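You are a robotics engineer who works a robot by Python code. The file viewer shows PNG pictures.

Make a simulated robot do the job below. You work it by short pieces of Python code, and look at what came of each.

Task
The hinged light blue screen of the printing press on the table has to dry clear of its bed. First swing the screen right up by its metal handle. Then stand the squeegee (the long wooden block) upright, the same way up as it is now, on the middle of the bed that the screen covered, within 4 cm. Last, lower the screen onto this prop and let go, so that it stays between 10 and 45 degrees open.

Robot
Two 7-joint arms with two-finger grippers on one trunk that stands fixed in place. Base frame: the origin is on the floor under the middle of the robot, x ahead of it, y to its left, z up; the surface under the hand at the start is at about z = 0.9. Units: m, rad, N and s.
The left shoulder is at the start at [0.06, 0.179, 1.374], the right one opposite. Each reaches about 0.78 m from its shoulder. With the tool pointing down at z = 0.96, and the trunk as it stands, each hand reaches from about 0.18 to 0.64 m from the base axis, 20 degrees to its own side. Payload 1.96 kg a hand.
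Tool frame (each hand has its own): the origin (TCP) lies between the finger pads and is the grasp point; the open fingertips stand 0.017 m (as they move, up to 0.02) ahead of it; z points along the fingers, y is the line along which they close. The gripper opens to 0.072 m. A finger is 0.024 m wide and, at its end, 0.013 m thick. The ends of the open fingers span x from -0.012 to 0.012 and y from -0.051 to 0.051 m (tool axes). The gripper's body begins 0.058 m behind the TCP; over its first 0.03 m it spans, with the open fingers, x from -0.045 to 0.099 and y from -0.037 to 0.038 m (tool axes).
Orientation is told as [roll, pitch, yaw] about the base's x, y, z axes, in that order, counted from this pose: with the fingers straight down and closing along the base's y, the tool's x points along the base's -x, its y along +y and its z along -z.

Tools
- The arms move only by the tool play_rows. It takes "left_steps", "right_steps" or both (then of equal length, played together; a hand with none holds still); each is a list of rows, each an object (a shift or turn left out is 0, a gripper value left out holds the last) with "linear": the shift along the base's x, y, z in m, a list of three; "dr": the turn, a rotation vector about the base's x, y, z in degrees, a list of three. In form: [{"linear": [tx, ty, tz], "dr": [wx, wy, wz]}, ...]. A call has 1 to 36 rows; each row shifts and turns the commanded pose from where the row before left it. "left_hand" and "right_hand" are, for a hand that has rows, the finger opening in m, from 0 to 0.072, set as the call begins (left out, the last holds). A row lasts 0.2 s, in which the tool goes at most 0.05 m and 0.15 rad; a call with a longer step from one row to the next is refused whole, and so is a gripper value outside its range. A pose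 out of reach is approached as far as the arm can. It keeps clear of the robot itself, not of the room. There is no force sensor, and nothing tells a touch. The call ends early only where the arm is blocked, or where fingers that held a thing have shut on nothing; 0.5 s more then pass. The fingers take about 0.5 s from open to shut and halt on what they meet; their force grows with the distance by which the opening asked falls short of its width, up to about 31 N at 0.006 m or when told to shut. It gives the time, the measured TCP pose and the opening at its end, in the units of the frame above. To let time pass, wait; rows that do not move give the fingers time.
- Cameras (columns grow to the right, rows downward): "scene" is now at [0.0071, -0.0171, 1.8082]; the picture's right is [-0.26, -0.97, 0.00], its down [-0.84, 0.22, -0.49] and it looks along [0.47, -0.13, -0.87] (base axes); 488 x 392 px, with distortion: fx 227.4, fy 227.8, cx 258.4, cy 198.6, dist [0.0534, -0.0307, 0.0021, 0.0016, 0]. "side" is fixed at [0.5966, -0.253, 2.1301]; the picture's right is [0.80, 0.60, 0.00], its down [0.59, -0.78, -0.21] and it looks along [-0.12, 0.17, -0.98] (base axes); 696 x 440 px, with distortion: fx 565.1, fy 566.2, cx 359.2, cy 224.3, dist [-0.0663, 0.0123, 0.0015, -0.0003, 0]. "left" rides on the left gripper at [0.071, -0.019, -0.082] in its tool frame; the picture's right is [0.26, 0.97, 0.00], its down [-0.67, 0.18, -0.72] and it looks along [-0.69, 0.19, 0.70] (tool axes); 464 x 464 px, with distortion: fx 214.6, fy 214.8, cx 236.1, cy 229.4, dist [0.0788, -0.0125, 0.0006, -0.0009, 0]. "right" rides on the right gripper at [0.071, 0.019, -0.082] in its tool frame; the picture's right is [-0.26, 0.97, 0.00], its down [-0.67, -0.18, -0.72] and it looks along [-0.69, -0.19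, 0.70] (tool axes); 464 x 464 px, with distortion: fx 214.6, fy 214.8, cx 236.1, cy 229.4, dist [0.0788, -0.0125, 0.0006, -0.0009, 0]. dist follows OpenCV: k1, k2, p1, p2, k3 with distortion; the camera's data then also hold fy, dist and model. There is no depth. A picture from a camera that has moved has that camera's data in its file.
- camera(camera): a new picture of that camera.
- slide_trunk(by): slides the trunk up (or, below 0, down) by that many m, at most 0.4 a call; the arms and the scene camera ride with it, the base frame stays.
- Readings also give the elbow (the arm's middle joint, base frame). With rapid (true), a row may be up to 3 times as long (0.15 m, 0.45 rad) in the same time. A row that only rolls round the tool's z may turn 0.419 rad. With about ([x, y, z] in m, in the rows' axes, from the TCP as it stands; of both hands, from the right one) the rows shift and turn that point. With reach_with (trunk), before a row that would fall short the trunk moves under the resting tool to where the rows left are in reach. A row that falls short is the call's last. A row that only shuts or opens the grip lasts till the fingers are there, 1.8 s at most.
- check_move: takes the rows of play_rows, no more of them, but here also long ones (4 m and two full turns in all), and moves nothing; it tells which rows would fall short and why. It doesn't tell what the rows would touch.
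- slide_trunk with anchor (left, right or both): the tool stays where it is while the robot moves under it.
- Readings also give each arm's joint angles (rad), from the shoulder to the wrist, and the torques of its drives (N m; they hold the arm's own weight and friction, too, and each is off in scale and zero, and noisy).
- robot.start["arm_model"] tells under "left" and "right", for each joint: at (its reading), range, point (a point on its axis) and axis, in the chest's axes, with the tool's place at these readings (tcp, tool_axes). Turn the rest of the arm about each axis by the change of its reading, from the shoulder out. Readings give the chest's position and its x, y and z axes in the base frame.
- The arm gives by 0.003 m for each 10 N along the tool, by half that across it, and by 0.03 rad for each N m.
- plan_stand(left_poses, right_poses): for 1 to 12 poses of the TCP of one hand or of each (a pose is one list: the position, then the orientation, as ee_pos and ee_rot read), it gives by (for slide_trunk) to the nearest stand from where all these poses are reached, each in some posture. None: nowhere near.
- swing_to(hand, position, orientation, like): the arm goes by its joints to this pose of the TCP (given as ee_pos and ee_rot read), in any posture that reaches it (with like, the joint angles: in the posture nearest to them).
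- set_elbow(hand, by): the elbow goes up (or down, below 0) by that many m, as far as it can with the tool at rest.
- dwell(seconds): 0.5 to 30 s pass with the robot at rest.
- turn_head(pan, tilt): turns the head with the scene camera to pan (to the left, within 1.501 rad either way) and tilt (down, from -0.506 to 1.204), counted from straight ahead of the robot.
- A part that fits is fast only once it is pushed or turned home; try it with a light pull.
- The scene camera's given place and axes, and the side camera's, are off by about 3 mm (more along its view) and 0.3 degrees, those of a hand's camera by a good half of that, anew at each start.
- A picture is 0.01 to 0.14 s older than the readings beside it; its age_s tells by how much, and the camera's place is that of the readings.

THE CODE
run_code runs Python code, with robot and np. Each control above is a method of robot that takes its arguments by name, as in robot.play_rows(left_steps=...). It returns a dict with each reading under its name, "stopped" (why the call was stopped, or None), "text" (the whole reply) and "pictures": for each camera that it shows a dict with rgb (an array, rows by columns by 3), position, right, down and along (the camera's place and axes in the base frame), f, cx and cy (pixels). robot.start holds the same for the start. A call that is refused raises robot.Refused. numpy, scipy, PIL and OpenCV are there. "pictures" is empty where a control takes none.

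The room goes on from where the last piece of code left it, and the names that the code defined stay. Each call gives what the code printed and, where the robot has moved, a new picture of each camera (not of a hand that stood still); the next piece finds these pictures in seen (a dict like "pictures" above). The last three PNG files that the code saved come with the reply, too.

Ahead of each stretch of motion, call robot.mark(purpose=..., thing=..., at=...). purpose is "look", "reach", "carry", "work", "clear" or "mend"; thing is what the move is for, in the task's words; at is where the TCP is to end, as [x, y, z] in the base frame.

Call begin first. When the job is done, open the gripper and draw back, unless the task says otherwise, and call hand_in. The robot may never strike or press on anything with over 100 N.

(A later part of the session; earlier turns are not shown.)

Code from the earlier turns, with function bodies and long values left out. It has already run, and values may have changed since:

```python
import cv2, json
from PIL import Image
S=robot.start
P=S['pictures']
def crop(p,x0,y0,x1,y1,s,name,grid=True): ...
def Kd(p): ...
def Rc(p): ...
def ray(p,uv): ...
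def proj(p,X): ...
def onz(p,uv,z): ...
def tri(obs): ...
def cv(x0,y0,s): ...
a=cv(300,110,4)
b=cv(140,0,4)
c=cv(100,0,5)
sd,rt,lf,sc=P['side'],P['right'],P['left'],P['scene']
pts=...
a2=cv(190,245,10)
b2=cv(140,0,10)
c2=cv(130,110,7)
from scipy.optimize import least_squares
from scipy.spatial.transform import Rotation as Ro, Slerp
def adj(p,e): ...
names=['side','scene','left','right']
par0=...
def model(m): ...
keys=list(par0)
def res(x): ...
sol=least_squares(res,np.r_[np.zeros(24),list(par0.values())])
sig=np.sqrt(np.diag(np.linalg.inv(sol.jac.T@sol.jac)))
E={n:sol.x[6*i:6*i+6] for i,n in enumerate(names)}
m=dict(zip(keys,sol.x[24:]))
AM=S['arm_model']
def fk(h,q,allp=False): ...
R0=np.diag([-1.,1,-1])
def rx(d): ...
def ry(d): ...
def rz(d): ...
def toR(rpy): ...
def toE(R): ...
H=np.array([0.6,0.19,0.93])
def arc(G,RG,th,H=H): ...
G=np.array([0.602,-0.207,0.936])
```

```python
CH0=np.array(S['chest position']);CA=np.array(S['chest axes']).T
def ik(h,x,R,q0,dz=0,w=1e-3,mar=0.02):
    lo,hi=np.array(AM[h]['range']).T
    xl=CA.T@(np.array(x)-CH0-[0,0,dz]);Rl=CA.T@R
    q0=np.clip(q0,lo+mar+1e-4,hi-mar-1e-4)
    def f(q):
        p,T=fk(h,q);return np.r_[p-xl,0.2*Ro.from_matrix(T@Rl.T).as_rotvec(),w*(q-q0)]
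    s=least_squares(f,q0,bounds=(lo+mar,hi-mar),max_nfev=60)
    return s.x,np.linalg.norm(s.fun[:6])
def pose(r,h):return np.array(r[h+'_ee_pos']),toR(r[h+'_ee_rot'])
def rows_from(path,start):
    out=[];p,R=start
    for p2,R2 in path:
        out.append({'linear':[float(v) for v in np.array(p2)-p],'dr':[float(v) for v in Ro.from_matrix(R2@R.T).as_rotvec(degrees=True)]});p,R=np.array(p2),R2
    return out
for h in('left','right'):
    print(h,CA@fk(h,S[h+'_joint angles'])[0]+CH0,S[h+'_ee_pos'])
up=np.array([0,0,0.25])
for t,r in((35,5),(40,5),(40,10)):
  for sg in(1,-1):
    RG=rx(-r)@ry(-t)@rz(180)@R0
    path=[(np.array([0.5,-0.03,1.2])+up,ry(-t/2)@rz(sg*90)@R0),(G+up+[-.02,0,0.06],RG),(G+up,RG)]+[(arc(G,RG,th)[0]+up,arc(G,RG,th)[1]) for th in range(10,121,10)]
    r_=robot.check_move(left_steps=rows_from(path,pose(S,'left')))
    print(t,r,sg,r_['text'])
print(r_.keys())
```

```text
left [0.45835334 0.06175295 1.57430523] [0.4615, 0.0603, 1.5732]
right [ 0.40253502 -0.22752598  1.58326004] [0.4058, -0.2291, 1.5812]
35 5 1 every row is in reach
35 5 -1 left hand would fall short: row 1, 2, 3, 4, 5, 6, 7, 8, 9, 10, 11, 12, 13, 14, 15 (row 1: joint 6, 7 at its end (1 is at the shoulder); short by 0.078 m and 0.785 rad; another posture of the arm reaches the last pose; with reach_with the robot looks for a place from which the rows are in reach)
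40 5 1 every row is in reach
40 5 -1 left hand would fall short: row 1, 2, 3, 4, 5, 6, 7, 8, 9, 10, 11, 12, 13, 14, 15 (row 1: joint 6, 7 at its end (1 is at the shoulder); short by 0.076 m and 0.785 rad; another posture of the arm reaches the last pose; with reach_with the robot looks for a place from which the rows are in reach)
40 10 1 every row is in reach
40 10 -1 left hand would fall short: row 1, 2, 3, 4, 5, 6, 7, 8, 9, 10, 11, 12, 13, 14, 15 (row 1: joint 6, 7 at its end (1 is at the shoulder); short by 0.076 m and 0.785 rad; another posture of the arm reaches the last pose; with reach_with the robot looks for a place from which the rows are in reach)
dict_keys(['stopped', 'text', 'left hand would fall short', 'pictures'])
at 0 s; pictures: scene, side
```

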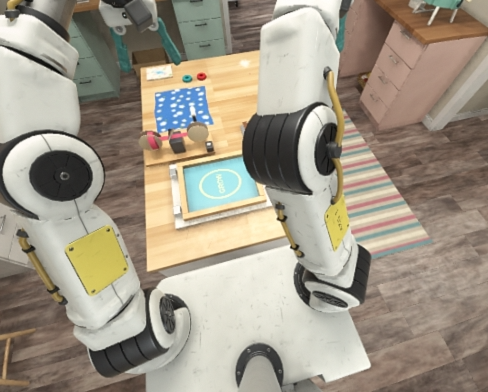

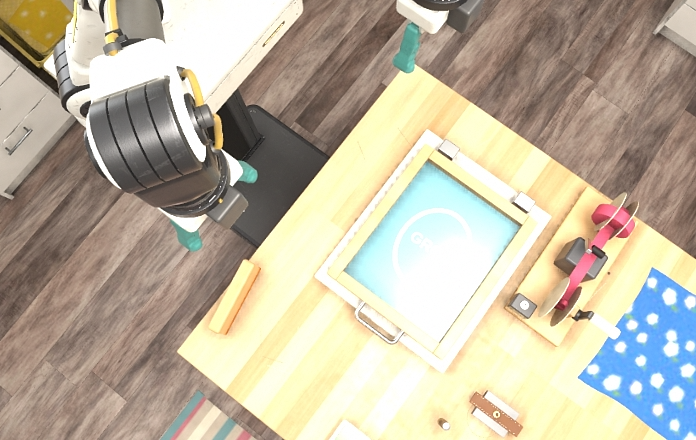

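```python
def ease(n):
    u=np.arange(1,n+1)/n
    v=np.minimum(1,np.minimum((np.arange(n)+1)/3,(n-np.arange(n))/3));return np.cumsum(v)/v.sum()
def bez(cp,u):
    cp=[np.array(c,float) for c in cp]
    while len(cp)>1: cp=[(1-u)*a+u*b for a,b in zip(cp,cp[1:])]
    return cp[0]
TL,RL=36,5
RG=rx(-RL)@ry(-TL)@rz(180)@R0
SQ=np.array([0.337,-0.330,0.953]);syaw=10.7;TS=10
RS=rz(syaw)@rx(TS)@rz(90)@R0
preL=G+[-0.02,0.004,0.065];preR=SQ-RS[:,2]*0.085
def approach(pl,pr,n=25):
    L=[(bez([pl,[0.56,-0.17,1.16],preL],u),rx(-RL*u)@ry(-TL*u)@rz(180*u)@R0) for u in ease(n)]
    Rr=[(bez([pr,[0.345,-0.35,1.22],preR],u),rz(syaw*u)@rx(TS*u)@rz(90*u)@R0) for u in ease(n)]
    return L,Rr
L,Rr=approach(pose(S,'left')[0]-up,pose(S,'right')[0]-up)
Lf=L+[(G,RG)]+[arc(G,RG,th) for th in range(5,121,5)]
RP=rx(TS)@rz(90)@R0
Rf=Rr+[(SQ,RS),(SQ+[0,0,.06],RS),(np.array([.48,-.16,1.02]),RS),(np.array([.608,.005,1.01]),RP),(np.array([.608,.005,.967]),RP)]
for h,pa in(('left',Lf),('right',Rf)):
    q=np.array(S[h+'_joint angles'])
    for i,(x,R) in enumerate(pa):
        q,e=ik(h,x,R,q,-.25)
        if i%4==0 or (i>=24 and (h=='right' or i<27)): print(h,i,x.round(3),q.round(2),round(e,4),(CA@fk(h,q,True)[2][3]+CH0-up).round(3))
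sh=lambda pa:[(x+up,R) for x,R in pa]
print(robot.check_move(left_steps=rows_from(sh(L+[(G,RG)]),pose(S,'left')),right_steps=rows_from(sh(Rr+[Rr[-1]]),pose(S,'right')))['text'])
Lc=L[4::5]+[(G,RG)]+[arc(G,RG,th) for th in range(10,101,10)];Rc_=Rr[4::5]+[Rr[-1]]*11+Rf[25:]
Lc+= [Lc[-1]]*5
print(robot.check_move(left_steps=rows_from(sh(Lc),pose(S,'left')),right_steps=rows_from(sh(Rc_),pose(S,'right')))['text'])
print(max(np.linalg.norm(r['dr']) for r in rows_from(sh(L),pose(S,'left'))))
```

```text
left 0 [0.464 0.054 1.318] [ 0.05  0.5   0.74  0.73  2.78 -1.99 -2.63] 0.0 [0.214 0.164 1.348]
left 4 [ 0.493 -0.014  1.267] [-0.1   0.55  0.66  0.83  2.75 -1.74 -2.02] 0.0 [0.222 0.142 1.339]
left 8 [ 0.521 -0.076  1.21 ] [-0.26  0.64  0.55  0.87  2.71 -1.51 -1.37] 0.0 [0.234 0.114 1.322]
left 12 [ 0.543 -0.126  1.154] [-0.41  0.74  0.43  0.88  2.66 -1.29 -0.73] 0.0 [0.244 0.084 1.301]
left 16 [ 0.562 -0.165  1.098] [-0.53  0.85  0.29  0.89  2.64 -1.09 -0.09] 0.0 [0.248 0.057 1.278]
left 20 [ 0.575 -0.191  1.043] [-0.65  0.95  0.13  0.9   2.62 -0.88  0.56] 0.0 [0.248 0.031 1.254]
left 24 [ 0.582 -0.203  1.001] [-0.74  1.02 -0.02  0.92  2.62 -0.73  1.07] 0.0 [0.244 0.012 1.235]
left 25 [ 0.602 -0.207  0.936] [-0.72  1.25 -0.02  0.71  2.63 -0.7   1.06] 0.0 [0.262 0.004 1.175]
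left 26 [ 0.602 -0.205  0.971] [-0.69  1.12  0.01  0.85  2.65 -0.63  1.06] 0.0 [0.26  0.015 1.21 ]
left 28 [ 0.602 -0.192  1.039] [-0.58  0.9   0.11  1.05  2.73 -0.52  1.02] 0.0 [0.253 0.049 1.264]
left 32 [ 0.602 -0.132  1.163] [-0.03  0.63  0.65  1.31  2.84 -0.42  0.86] 0.0 [0.242 0.152 1.325]
left 36 [ 0.602 -0.033  1.259] [ 0.68  0.76  1.4   1.43  2.84 -0.45  0.75] 0.0 [0.23  0.274 1.314]
left 40 [0.602 0.093 1.315] [ 1.01  1.11  1.78  1.43  2.84 -0.57  0.66] 0.0 [0.216 0.364 1.249]
left 44 [0.602 0.231 1.325] [ 1.11  1.47  2.    1.3   2.84 -0.76  0.61] 0.0 [0.207 0.405 1.165]
left 48 [0.602 0.363 1.287] [ 1.07  1.75  2.22  1.03  2.84 -0.98  0.59] 0.0 [0.213 0.403 1.096]
right 0 [ 0.404 -0.233  1.328] [-0.92  0.5  -1.71  1.17 -2.59 -1.99  2.54] 0.0 [ 0.164 -0.099  1.363]
right 4 [ 0.386 -0.267  1.29 ] [-1.05  0.41 -1.77  1.4  -2.71 -1.83  2.2 ] 0.0 [ 0.14  -0.107  1.374]
right 8 [ 0.37  -0.298  1.245] [-1.15  0.31 -1.83  1.6  -2.79 -1.67  1.86] 0.0 [ 0.122 -0.123  1.383]
right 12 [ 0.357 -0.321  1.196] [-1.15  0.24 -1.82  1.76 -2.84 -1.51  1.51] 0.0 [ 0.114 -0.14   1.388]
right 16 [ 0.348 -0.336  1.142] [-0.96  0.21 -1.64  1.89 -2.84 -1.37  1.15] 0.0 [ 0.12  -0.153  1.388]
right 20 [ 0.342 -0.344  1.083] [-0.63  0.27 -1.35  2.   -2.76 -1.23  0.73] 0.0 [ 0.144 -0.159  1.382]
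right 24 [ 0.34  -0.345  1.037] [-0.44  0.36 -1.17  2.06 -2.65 -1.14  0.4 ] 0.0 [ 0.172 -0.161  1.371]
right 25 [ 0.337 -0.33   0.953] [-0.3   0.54 -0.97  2.16 -2.42 -0.94  0.24] 0.0 [ 0.218 -0.159  1.344]
right 26 [ 0.337 -0.33   1.013] [-0.45  0.38 -1.14  2.13 -2.61 -1.06  0.39] 0.0 [ 0.177 -0.156  1.369]
right 27 [ 0.48 -0.16  1.02] [-0.67  0.63 -0.92  1.72 -2.42 -1.18  0.89] 0.0 [ 0.215 -0.089  1.329]
right 28 [0.608 0.005 1.01 ] [-0.52  1.17 -0.76  0.69 -2.27 -1.44  1.61] 0.0 [ 0.296 -0.07   1.206]
right 29 [0.608 0.005 0.967] [-0.54  1.22 -0.75  0.74 -2.25 -1.35  1.58] 0.0 [ 0.298 -0.064  1.193]
every row is in reach
every row is in reach
8.101022885268963
at 0 s; pictures: scene, side
```

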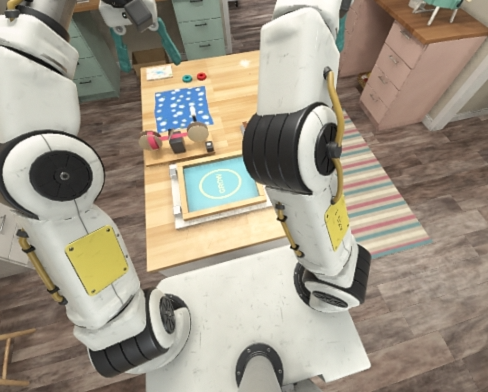

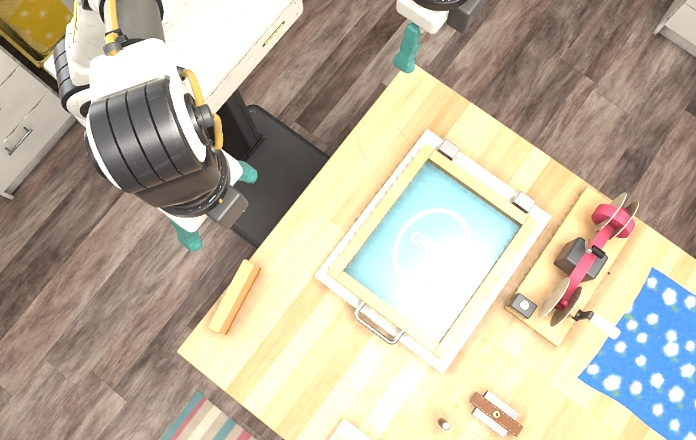

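```python
robot.mark(purpose="reach",thing="metal handle of the screen",at=[float(v) for v in G])
r1=robot.slide_trunk(by=-0.25)
print(r1['text'])
```

```text
time: 3.6
left_ee_pos: [0.4606, 0.0608, 1.3234]
left_ee_rot: [0.001, 0.002, -0.003]
left_opening: 0.072
left_joint angles: [0.113, 0.494, 0.817, 0.747, 2.749, -2.009, -2.677]
left_joint torques: [-0.75, -10.29, 2.87, -5.26, 0.05, 0.14, 0.01]
left_elbow: [0.2092, 0.169, 1.3498]
right_ee_pos: [0.4049, -0.2281, 1.3328]
right_ee_rot: [0.001, 0.001, 0.002]
right_opening: 0.0723
right_joint angles: [-0.922, 0.51, -1.728, 1.152, -2.58, -2.011, 2.574]
right_joint torques: [-0.74, -5.19, -5.42, -3.55, -0.01, 0.01, -0.06]
right_elbow: [0.1631, -0.0989, 1.3634]
trunk travel left (down, up): [-0.669, 0.321]
chest position: [0.0021, 0.0008, 1.1244]
chest axes: [[1.0, 0.0, -0.0016], [0.0, 1.0, 0.0001], [0.0016, -0.0001, 1.0]]
head pan, tilt: [-0.258, 1.056]
at 4 s; pictures: scene, right, left, side
```

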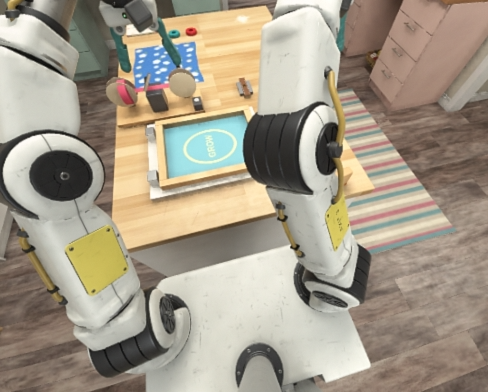

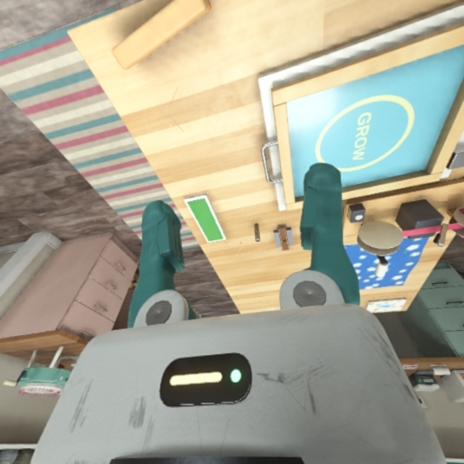

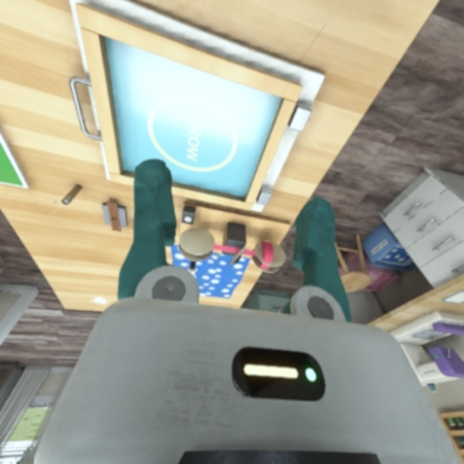

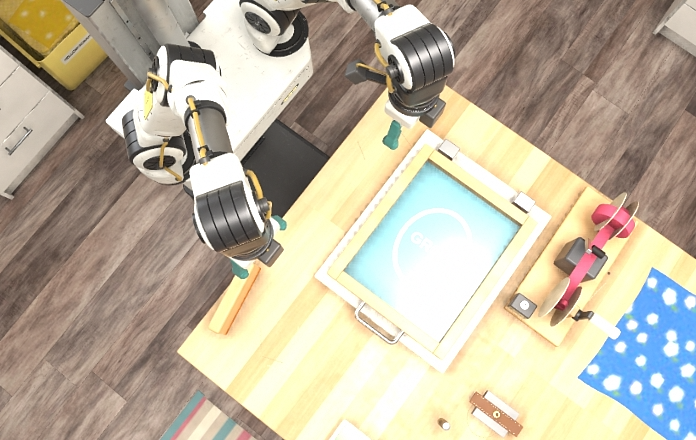

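```python
P1=dict(seen)
for k in P1:P1[k]['name']=k
crop(P1['right'],240,0,464,225,5,'a.png')
crop(P1['left'],55,0,335,225,5,'b.png')
crop(P1['right'],100,0,225,80,9,'c.png')
```

```text
at 4 s; pictures: a.png, b.png, c.png
```

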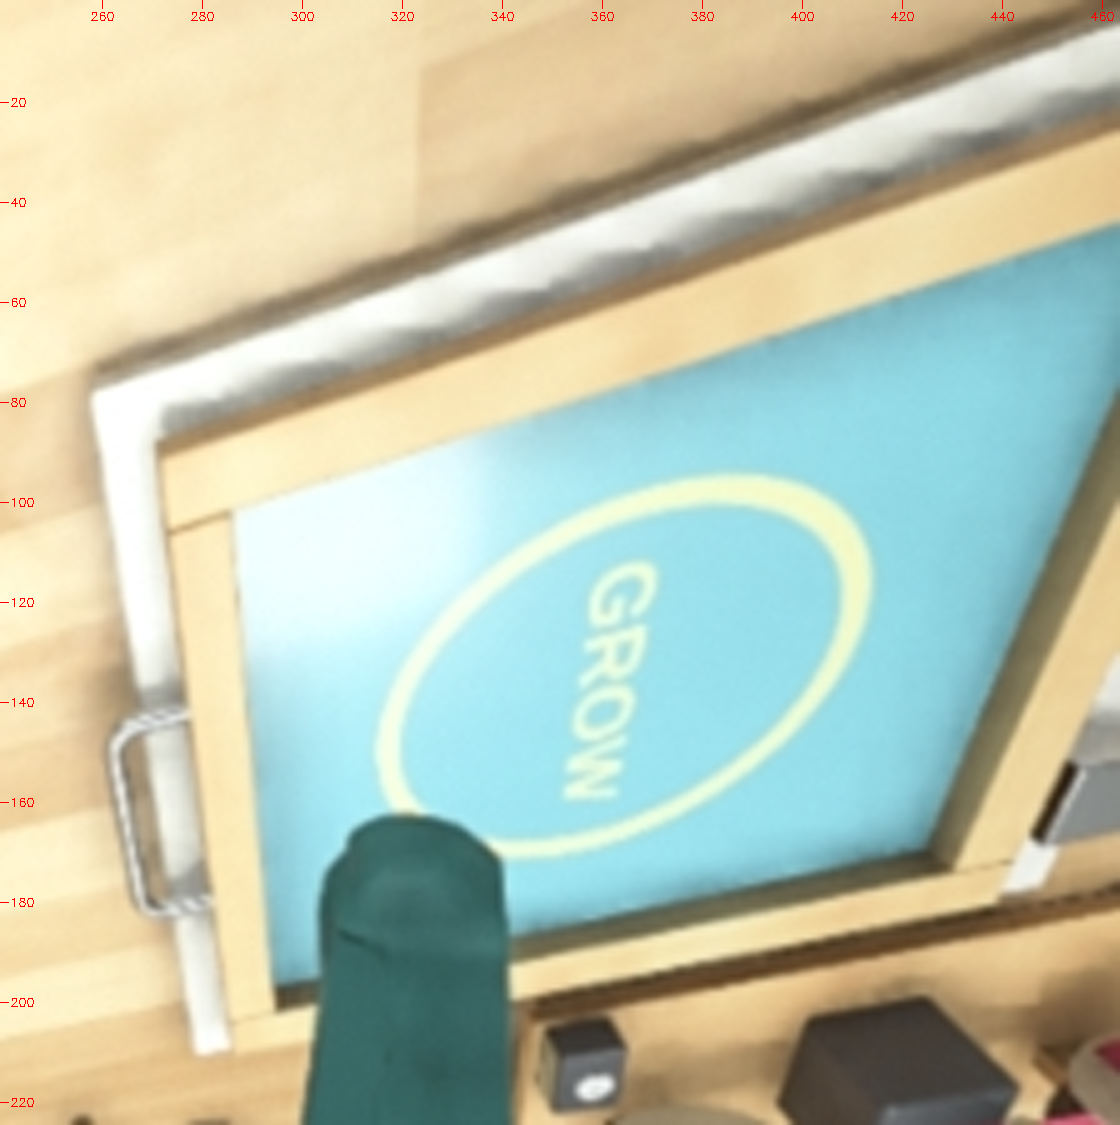

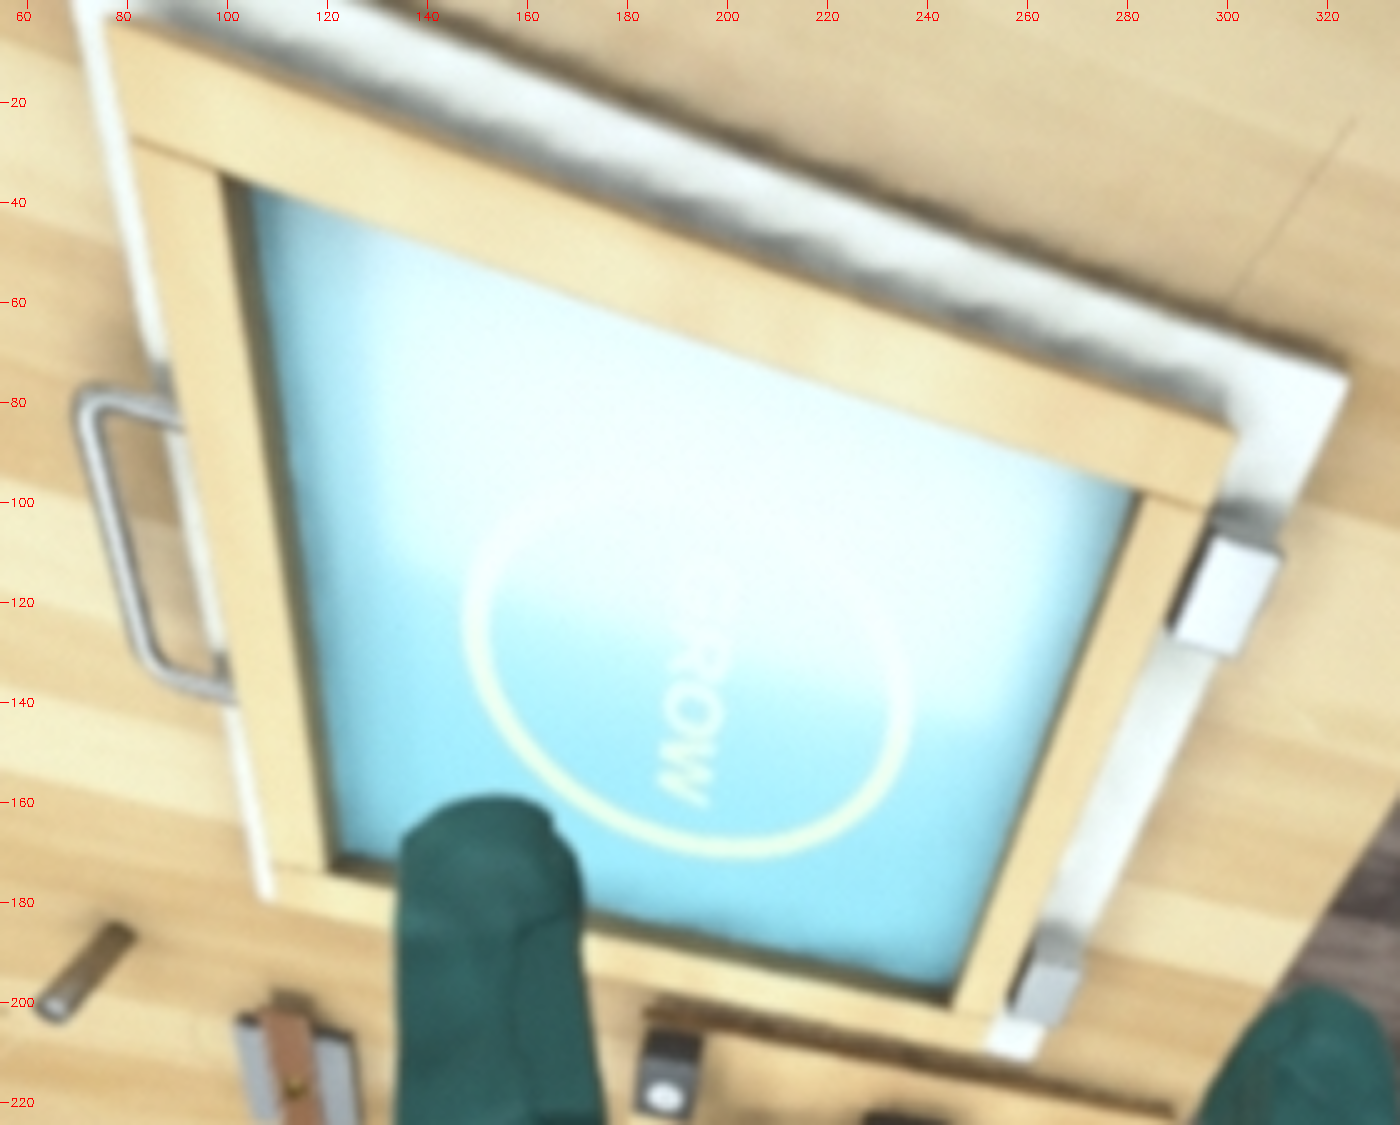

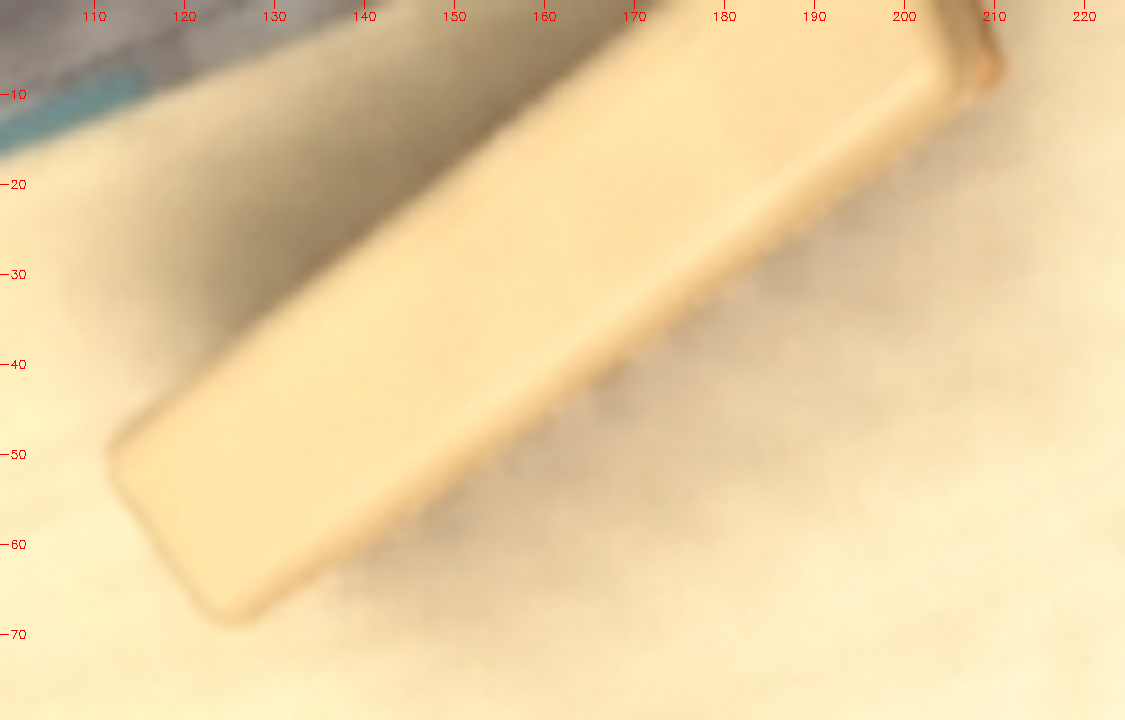

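```python
crop(P1['scene'],135,95,275,210,8,'a.png')
crop(P1['side'],330,0,480,165,6,'b.png')
```

```text
at 4 s; pictures: a.png, b.png
```

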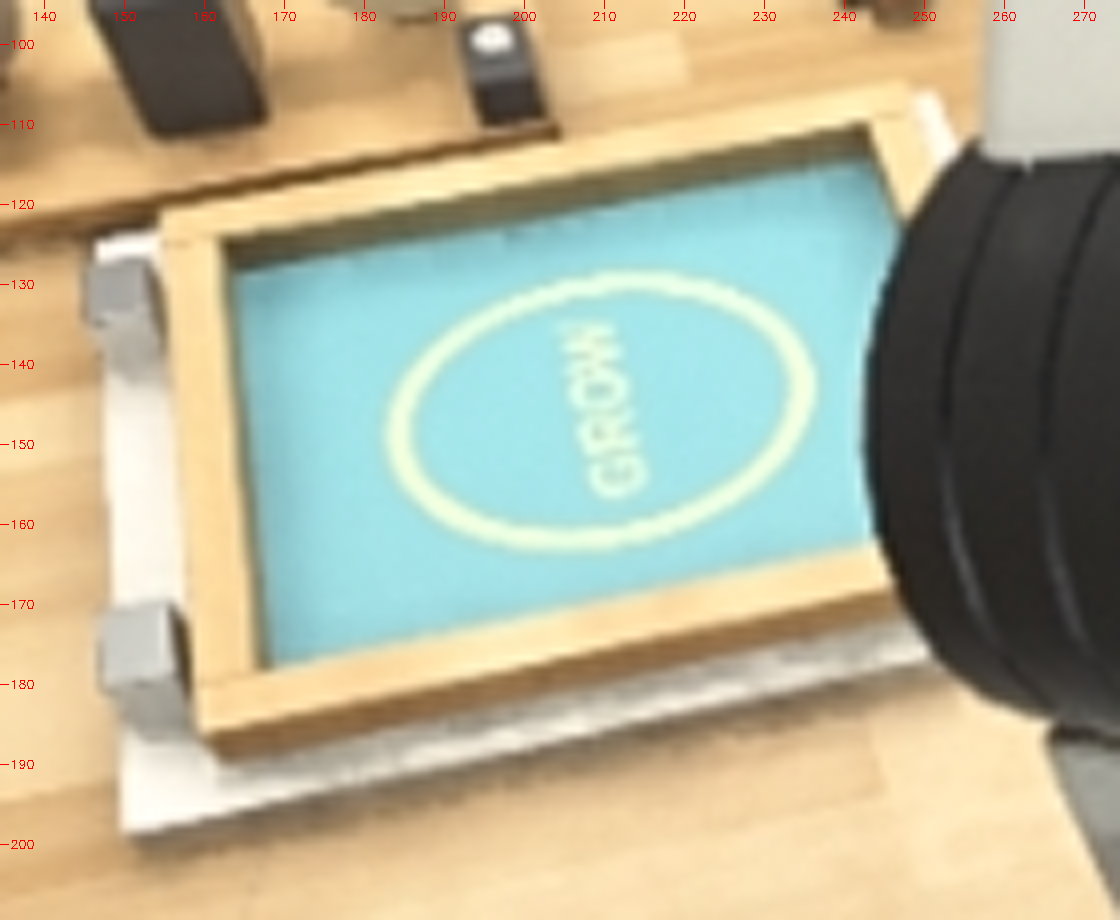

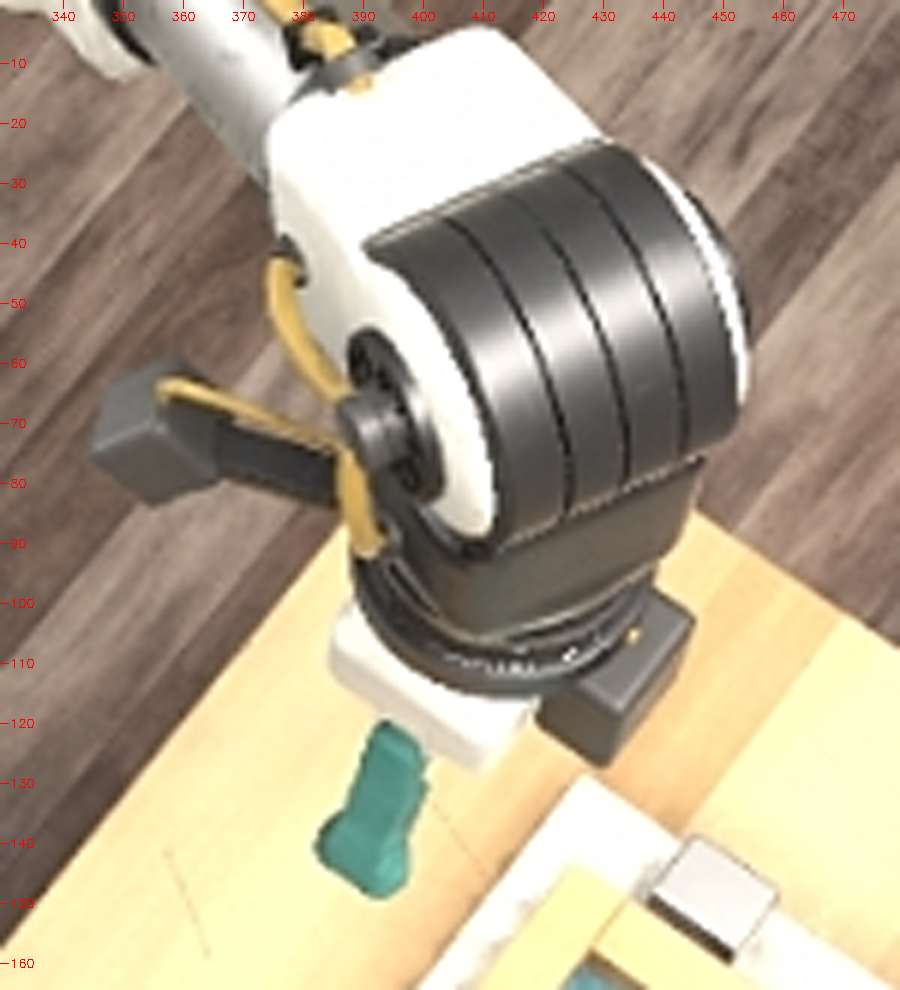

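```python
R1,L1,C1=P1['right'],P1['left'],P1['scene']
u=cv(240,0,5);v=cv(55,0,5);w=cv(100,0,9);s_=cv(135,95,8)
add={'bed near-handle':[(R1,u(90,394))],'bed far-handle':[(R1,u(195,1055)),(L1,v(259,899))],
'bed far-hinge':[(R1,u(1040,886)),(L1,v(1033,1061)),(C1,s_(95,240))],'bed near-hinge':[(L1,v(1351,376)),(C1,s_(122,835))],
'in near-handle':[(R1,u(232,510)),(L1,v(217,171))],'j near-handle':[(R1,u(168,532)),(L1,v(131,134))],
'in far-handle':[(R1,u(275,1012)),(L1,v(328,872)),(C1,s_(868,123))],'j far-handle':[(R1,u(228,1021)),(L1,v(270,860))],
'in far-hinge':[(R1,u(952,872)),(L1,v(950,1009)),(C1,s_(219,237))],'j far-hinge':[(R1,u(1013,860)),(L1,v(994,1018)),(C1,s_(161,246))],
'in near-hinge':[(L1,v(1146,490)),(C1,s_(259,673))],'j near-hinge':[(L1,v(1209,512)),(C1,s_(194,686))],
'hingeblock1 a':[(L1,v(1283,556))],'hingeblock1 b':[(L1,v(1233,658))],
'handle near':[(R1,u(122,735)),(L1,v(90,402))],'handle far':[(R1,u(151,906)),(L1,v(157,673))],
's1':[(R1,w(100,455))],'s2':[(R1,w(228,640))],'s3':[(R1,w(975,90))]}
for k,o in add.items(): pts[k]+=o
def fit():
    global E,m,sol
    views=[]
    for o in pts.values():
        for p,_ in o:
            if not any(p is q for q in views): views.append(p)
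    nk=len(keys)
    def res(x):
        E={n:x[6*i:6*i+6] for i,n in enumerate(names)}
        V=x[24+nk:].reshape(-1,6)
        cams={id(p):adj(p,E[p['name']]+V[i]) for i,p in enumerate(views)}
        M=model(dict(zip(keys,x[24:24+nk])));r=[]
        for k,o in pts.items():
            for p,uv in o: r+=list((proj(cams[id(p)],M[k])[0]-uv)/(0.8 if k[0] in 'hs' else 0.4))
        for n in names:
            s=1 if n in('side','scene') else .6
            r+=list(E[n]/(s*np.array([.003,.003,.005,.005,.005,.005])))
        r+=list((V/np.array([.0006]*3+[.0012]*3)).ravel())
        return np.array(r)
    sol=least_squares(res,np.r_[np.zeros(24),[m.get(k,par0[k]) for k in keys],np.zeros(6*len(views))])
    sig=np.sqrt(np.diag(np.linalg.inv(sol.jac.T@sol.jac)))
    print(np.sqrt(np.mean(sol.fun**2)),np.abs(sol.fun).max())
    E={n:sol.x[6*i:6*i+6] for i,n in enumerate(names)}
    for n in names: print(n,E[n].round(4))
    m=dict(zip(keys,sol.x[24:]))
    print('; '.join(f"{k} {m[k]:.4f}±{s:.4f}" for k,s in zip(keys,sig[24:])))
fit()
```

```text
0.5979075227016234 2.0309650872289353
side [ 0.0007 -0.0011  0.0034  0.0019 -0.0041 -0.0001]
scene [-0.0001  0.      0.0022  0.0069 -0.002  -0.0025]
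left [-0.0007 -0.0001 -0.0003 -0.0017 -0.0015 -0.0025]
right [ 0.0002  0.0004 -0.0015  0.0002 -0.0005  0.0024]
cx 0.6071±0.0020; cy 0.0055±0.0016; yaw -0.0001±0.0019; bw 0.1694±0.0006; b0 -0.1993±0.0008; b1 0.2199±0.0009; bz 0.9170±0.0030; iw 0.1245±0.0004; il 0.1551±0.0006; fz 0.9443±0.0028; hx 0.0467±0.0006; hy -0.2112±0.0009; hz 0.9386±0.0031; k0 0.1185±0.0007; k1 0.0807±0.0007; ky 0.2137±0.0011; kz 0.9474±0.0034; fw 0.0241±0.0003; sx 0.3350±0.0018; sy -0.3294±0.0018; syaw 0.1888±0.0053; sl 0.0789±0.0006; st 0.0135±0.0004; sz 0.9716±0.0041; tz 0.9088±0.0073
at 4 s; pictures: none, as the robot has not moved
```

```python
G=np.array([0.604,-0.208,0.941]);SQ=np.array([0.335,-0.3294,0.953])
preL=G+[-0.02,0.002,0.055];preR=SQ-RS[:,2]*0.08
L,Rr=approach(pose(r1,'left')[0],pose(r1,'right')[0])
ls,rs=rows_from(L,pose(r1,'left')),rows_from(Rr,pose(r1,'right'))
ck=robot.check_move(left_steps=ls,right_steps=rs)['text'];print(ck)
if ck.startswith('every'):
    robot.mark(purpose="reach",thing="metal handle of the screen",at=[float(v) for v in G])
    r2=robot.play_rows(left_steps=ls,right_steps=rs,left_hand=0.026,right_hand=0.058)
    print(r2['text'])
    print(preL,toE(RG),preR,toE(RS))
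```

```text
every row is in reach
time: 9.9
left_ee_pos: [0.5828, -0.2065, 0.9966]
left_ee_rot: [0.102, 0.622, -3.084]
left_opening: 0.0257
left_joint angles: [-0.597, 1.045, 0.291, 0.92, 2.293, -0.799, 1.194]
left_joint torques: [-1.14, -15.48, 2.54, -7.65, -0.34, 0.35, -0.05]
left_elbow: [0.2607, 0.03, 1.2307]
right_ee_pos: [0.3373, -0.3417, 1.033]
right_ee_rot: [0.0, -0.182, 1.752]
right_opening: 0.0579
right_joint angles: [-0.569, 0.48, -1.346, 2.089, -2.52, -1.183, 0.293]
right_joint torques: [0.05, -4.45, -4.68, -4.27, 0.08, -0.34, -0.03]
right_elbow: [0.1871, -0.136, 1.3585]
left joints allow a turn about the tool's z of: [4.189, -1.92]
right joints allow a turn about the tool's z of: [1.745, -3.491]
trunk travel left (down, up): [-0.669, 0.321]
chest position: [0.001, -0.0003, 1.1224]
chest axes: [[1.0, 0.0, -0.0018], [0.0, 1.0, 0.0012], [0.0018, -0.0012, 1.0]]
head pan, tilt: [-0.258, 1.056]
[ 0.584 -0.206  0.996] [ 0.10772331  0.62555658 -3.07835473] [ 0.33757925 -0.34305031  1.03178462] [-1.11022302e-16 -1.74532925e-01  1.75754656e+00]
at 10 s; pictures: scene, right, left, side
```

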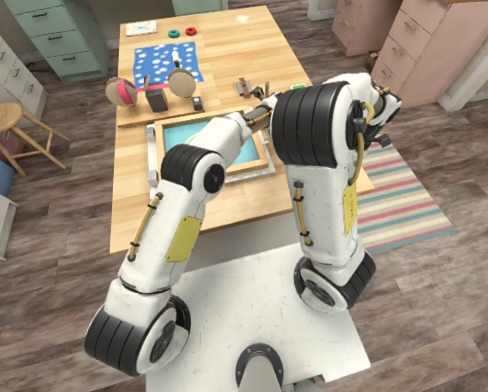

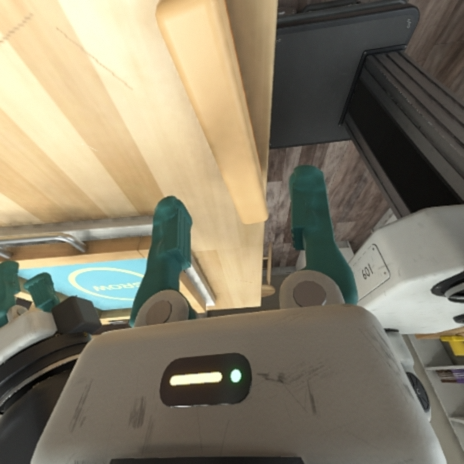

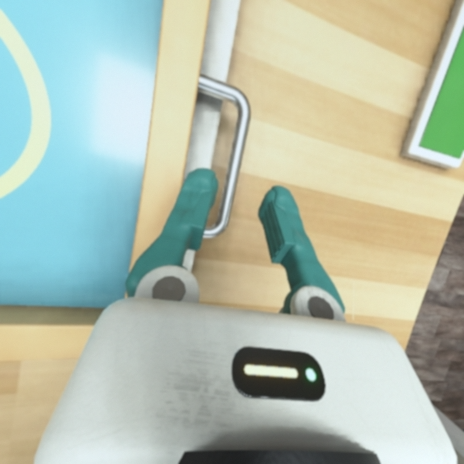

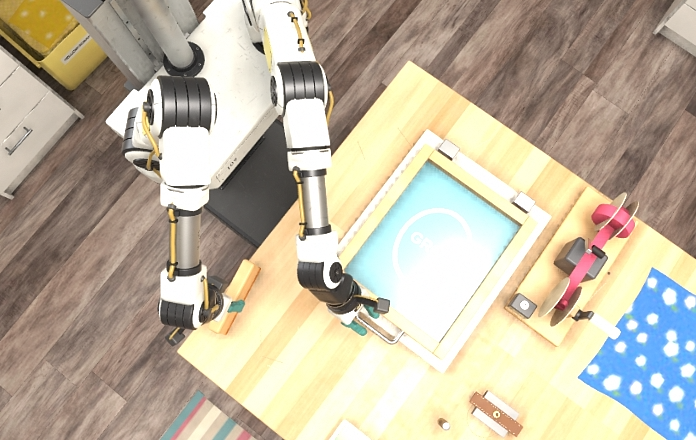

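```python
P2=dict(seen)
for k in P2:P2[k]['name']=k
def lines(m,th=0,Hh=None,sq=True):
    R=Ro.from_rotvec([0,0,m['yaw']]).as_matrix()
    f0=lambda x,y,z:R@np.array([x,y,z])+[m['cx'],m['cy'],0]
    Hh=H if Hh is None else Hh
    f=lambda x,y,z:Hh+rx(-th)@(f0(x,y,z)-Hh)
    rect=lambda f,w,y0,y1,z:[f(-w,y0,z),f(w,y0,z),f(w,y1,z),f(-w,y1,z),f(-w,y0,z)]
    o=m['il']+m['fw']
    out=[rect(f0,m['bw'],m['b0'],m['b1'],m['bz']),rect(f,m['iw'],-m['il'],m['il'],m['fz']),rect(f,m['iw']+m['fw'],-o,o,m['fz']),
      [f(-.05,-o,m['hz']),f(-.05,m['hy']-.003,m['hz']),f(.05,m['hy']-.003,m['hz']),f(.05,-o,m['hz'])]]
    if sq:
        R2=Ro.from_rotvec([0,0,m['syaw']]).as_matrix()
        g=lambda x,y,z:R2@np.array([x,y,z])+[m['sx'],m['sy'],0]
        out+=[rect(g,m['st'],-m['sl'],m['sl'],m['sz']),rect(g,m['st'],-m['sl'],m['sl'],m['tz'])]
    return out
def over(p,ls,x0,y0,x1,y1,s,name):
    crop(p,x0,y0,x1,y1,s,name);im=np.array(Image.open(name));q=adj(p,E[p['name']])
    for l in ls:
        X=np.concatenate([np.linspace(a,b,25) for a,b in zip(l,l[1:])])
        Y=(X-q['position'])@Rc(q).T;ok=(Y[:,2]>0.01)&(np.hypot(Y[:,0],Y[:,1])<1.45*Y[:,2])
        U=((proj(q,X)-[x0,y0]+.5)*s).clip(-1e5,1e5).astype(int)
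        for i in range(len(U)-1):
            if ok[i] and ok[i+1]: cv2.line(im,tuple(map(int,U[i])),tuple(map(int,U[i+1])),(255,0,255),1)
    Image.fromarray(im).save(name)
over(P2['left'],lines(m),110,40,320,340,4,'a.png')
over(P2['right'],lines(m),0,190,230,330,6,'b.png')
over(P2['right'],lines(m),140,0,300,240,5,'c.png')
```

```text
at 10 s; pictures: a.png, b.png, c.png
```

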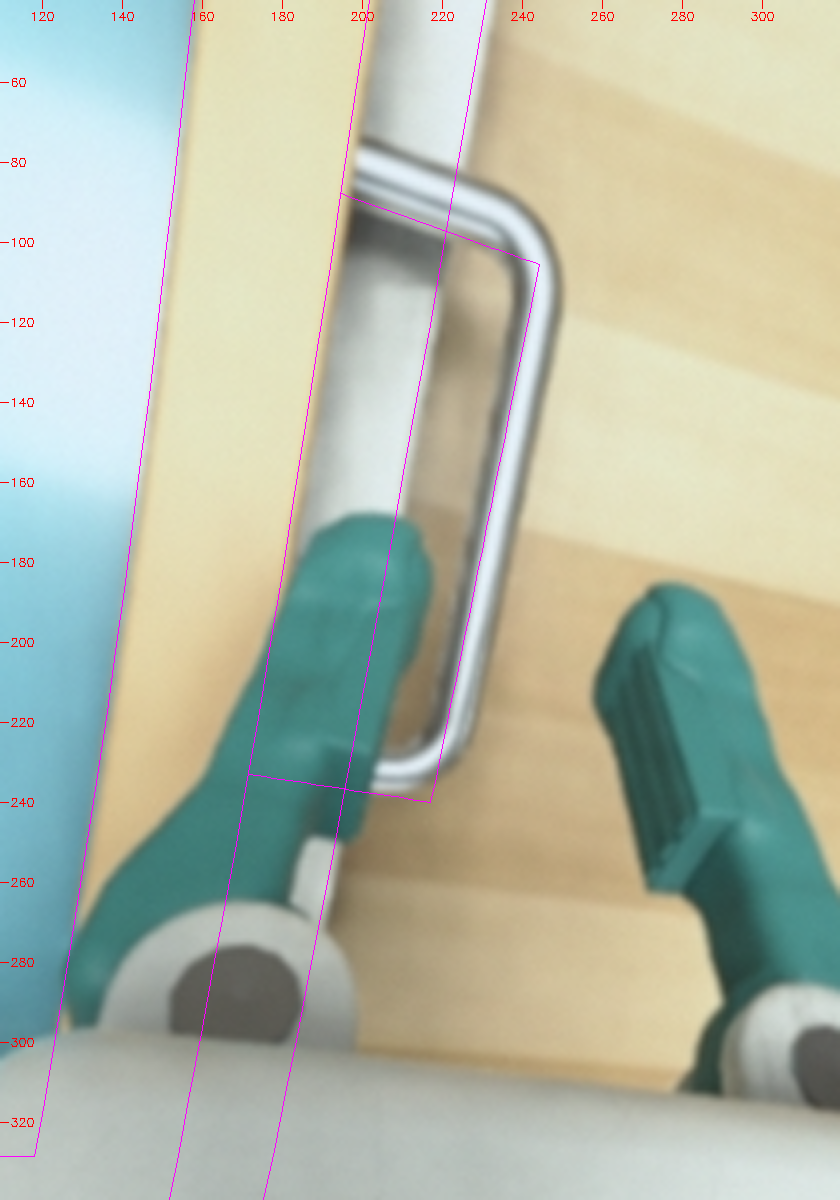

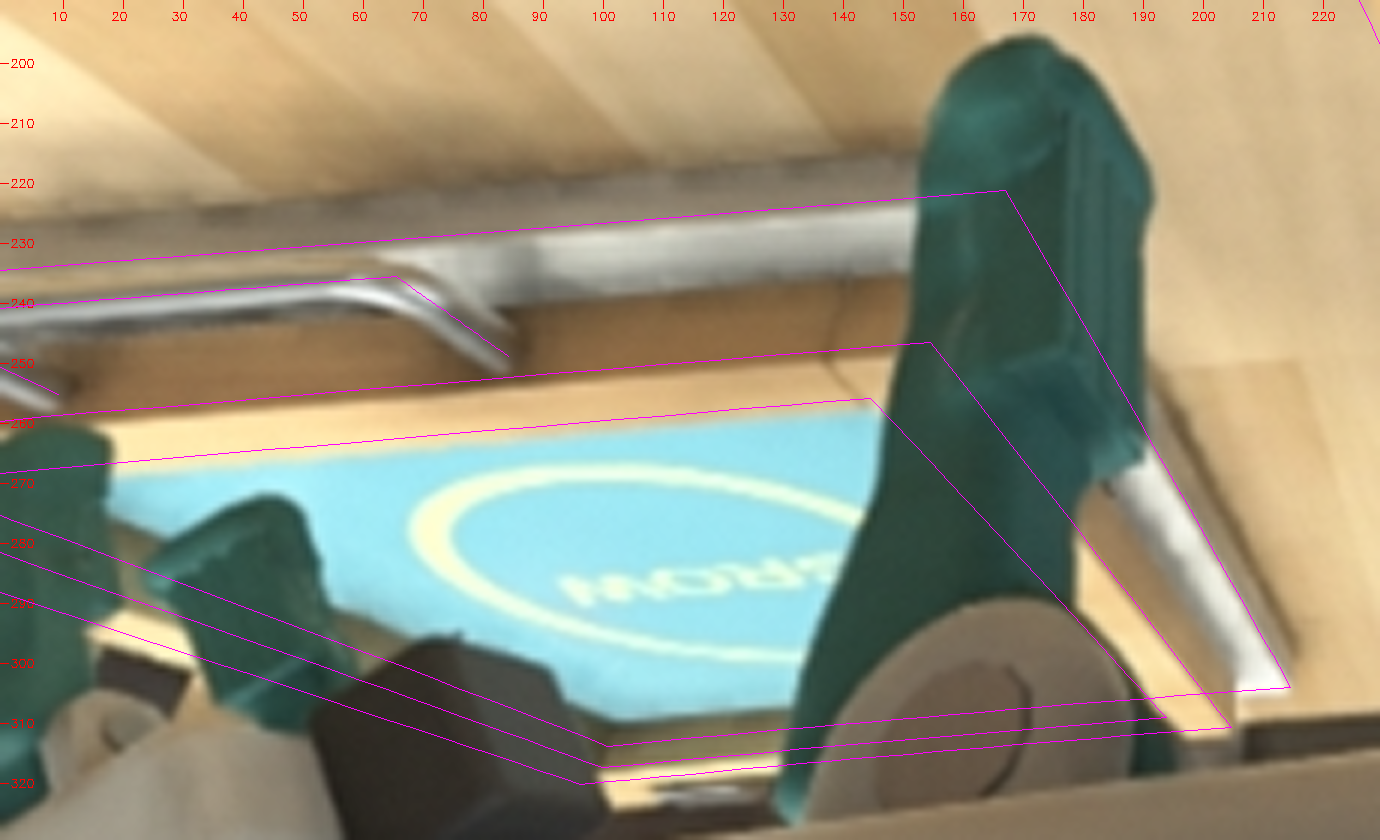

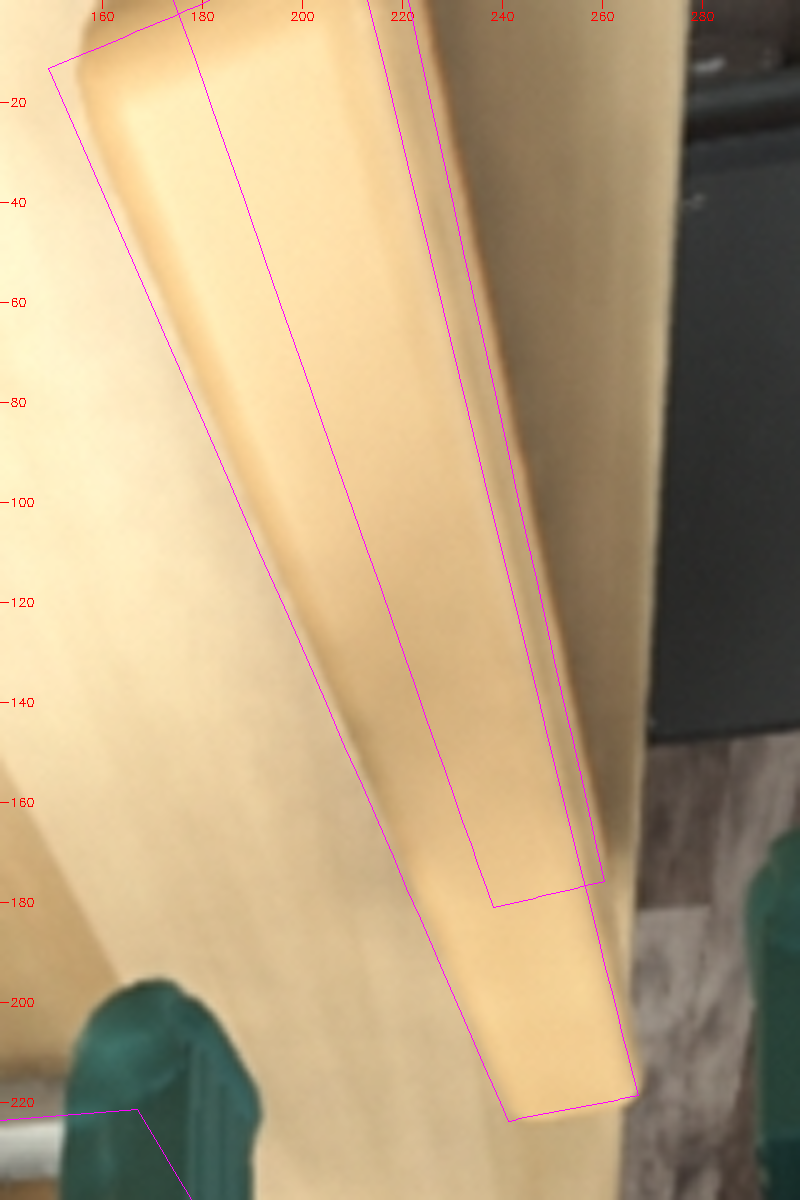

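```python
G=np.array([0.606,-0.2085,0.942])
def rint(Ra,Rb,u): return Ro.from_rotvec(Ro.from_matrix(Rb@Ra.T).as_rotvec()*u).as_matrix()@Ra
p0,Ra=pose(r2,'left')
path=[(bez([p0,G+[-0.006,0,0.02],G],u),rint(Ra,RG,u)) for u in ease(7)]
robot.mark(purpose="reach",thing="metal handle of the screen",at=[float(v) for v in G])
r3=robot.play_rows(left_steps=rows_from(path,(p0,Ra)))
def show(r,h):
    print(r['stopped'],{k[len(h)+1:]:v for k,v in r.items() if k.startswith(h+'_')},r['chest position'])
show(r3,'left')
Z={'linear':[0,0,0]}
if r3['stopped'] is None and np.linalg.norm(pose(r3,'left')[0]-G)<0.003:
    r4=robot.play_rows(left_steps=[Z],left_hand=0.0);show(r4,'left')
```

```text
None {'ee_pos': [0.6052, -0.2084, 0.9422], 'ee_rot': [0.111, 0.622, -3.078], 'opening': 0.0257, 'joint angles': [-0.6, 1.258, 0.3, 0.702, 2.276, -0.773, 1.154], 'joint torques': [-0.81, -16.17, 1.64, -6.68, -0.3, 0.3, 0.08], 'elbow': [0.2746, 0.0188, 1.1785]} [0.0012, -0.0004, 1.1224]
None {'ee_pos': [0.6066, -0.209, 0.942], 'ee_rot': [0.111, 0.624, -3.068], 'opening': 0.0095, 'joint angles': [-0.604, 1.265, 0.298, 0.689, 2.276, -0.782, 1.159], 'joint torques': [0.18, -16.33, 1.56, -7.51, -0.45, 0.03, -0.03], 'elbow': [0.2746, 0.0196, 1.172]} [0.001, -0.0007, 1.1224]
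at 12 s; pictures: scene, left, side
```

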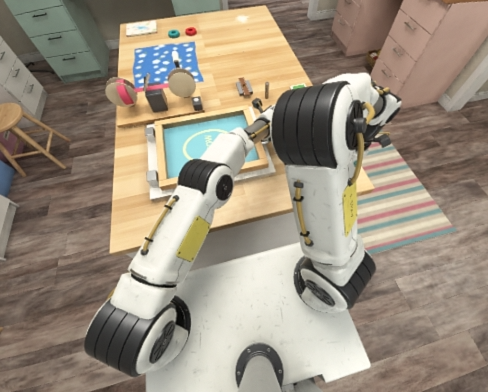

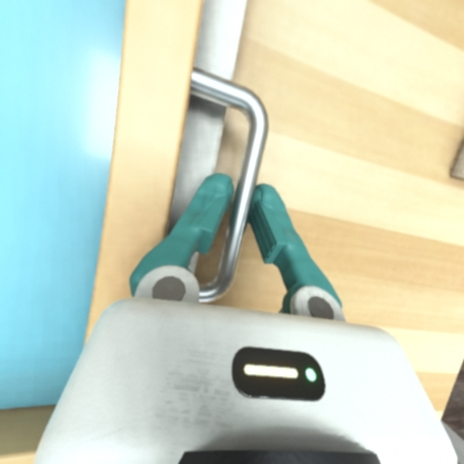

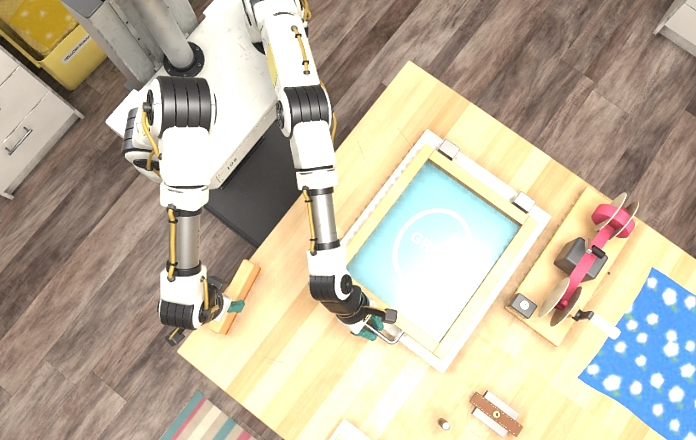

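```python
def grab(extra=()):
    Q=dict(seen)
    for k in extra: Q[k]=robot.camera(camera=k)['pictures'][k]
    for k in Q:Q[k]['name']=k
    return Q
P4=grab(['right'])
H=np.array([0.606,0.192,0.934])
G0,RG0=pose(r4,'left')
path=[arc(G0,RG0,22*u,H) for u in ease(9)]
robot.mark(purpose="work",thing="screen, swung up by its metal handle",at=[float(v) for v in arc(G0,RG0,100,H)[0]])
r5=robot.play_rows(left_steps=rows_from(path,(G0,RG0)));show(r5,'left');print(path[-1][0],toE(path[-1][1]))
```

```text
None {'ee_pos': [0.6057, -0.178, 1.0925], 'ee_rot': [0.565, 0.552, -2.818], 'opening': 0.0095, 'joint angles': [-0.298, 0.805, 0.492, 1.147, 2.489, -0.531, 1.119], 'joint torques': [3.4, -15.01, 0.41, -7.74, -0.68, -0.11, 0.08], 'elbow': [0.2595, 0.099, 1.2916]} [0.0018, -0.002, 1.125]
[ 0.6066     -0.17680387  1.09163471] [ 0.56346781  0.54613434 -2.81493648]
at 15 s; pictures: scene, left, side
```

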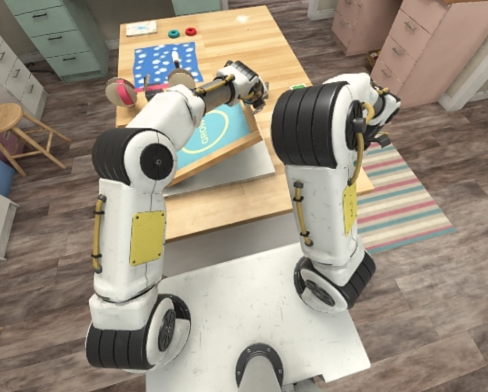

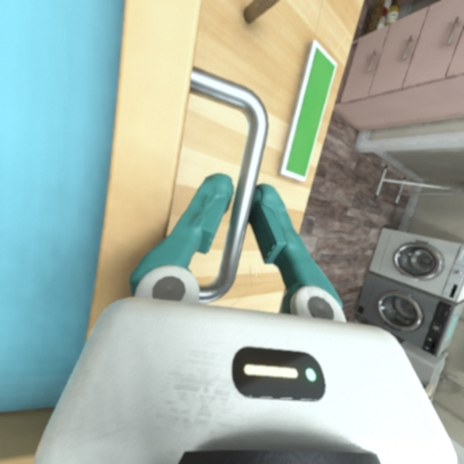

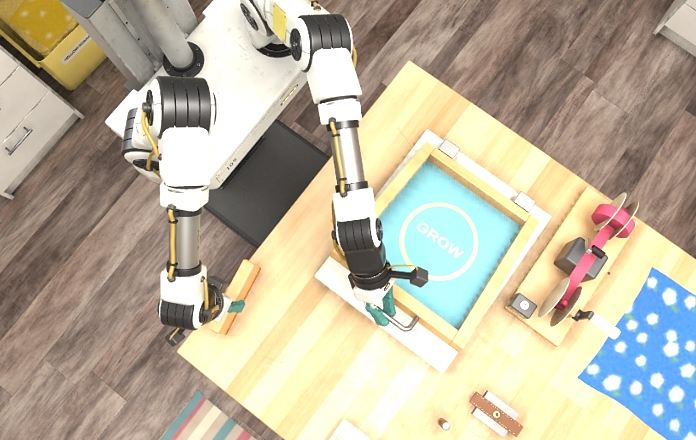

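```python
P5=grab(['right'])
over(P5['side'],lines(m,22,H,False),400,120,560,360,5,'a.png')
over(P5['right'],lines(m,22,H,False),0,200,230,420,5,'b.png')
def pair(ps,box,s,name):
    ims=[]
    for p in ps:
        crop(p,*box,s,name);ims.append(np.array(Image.open(name)))
    Image.fromarray(np.hstack(ims)).save(name)
pair([P4['side'],P5['side']],(410,125,470,180),12,'c.png')
```

```text
at 15 s; pictures: a.png, b.png, c.png
```

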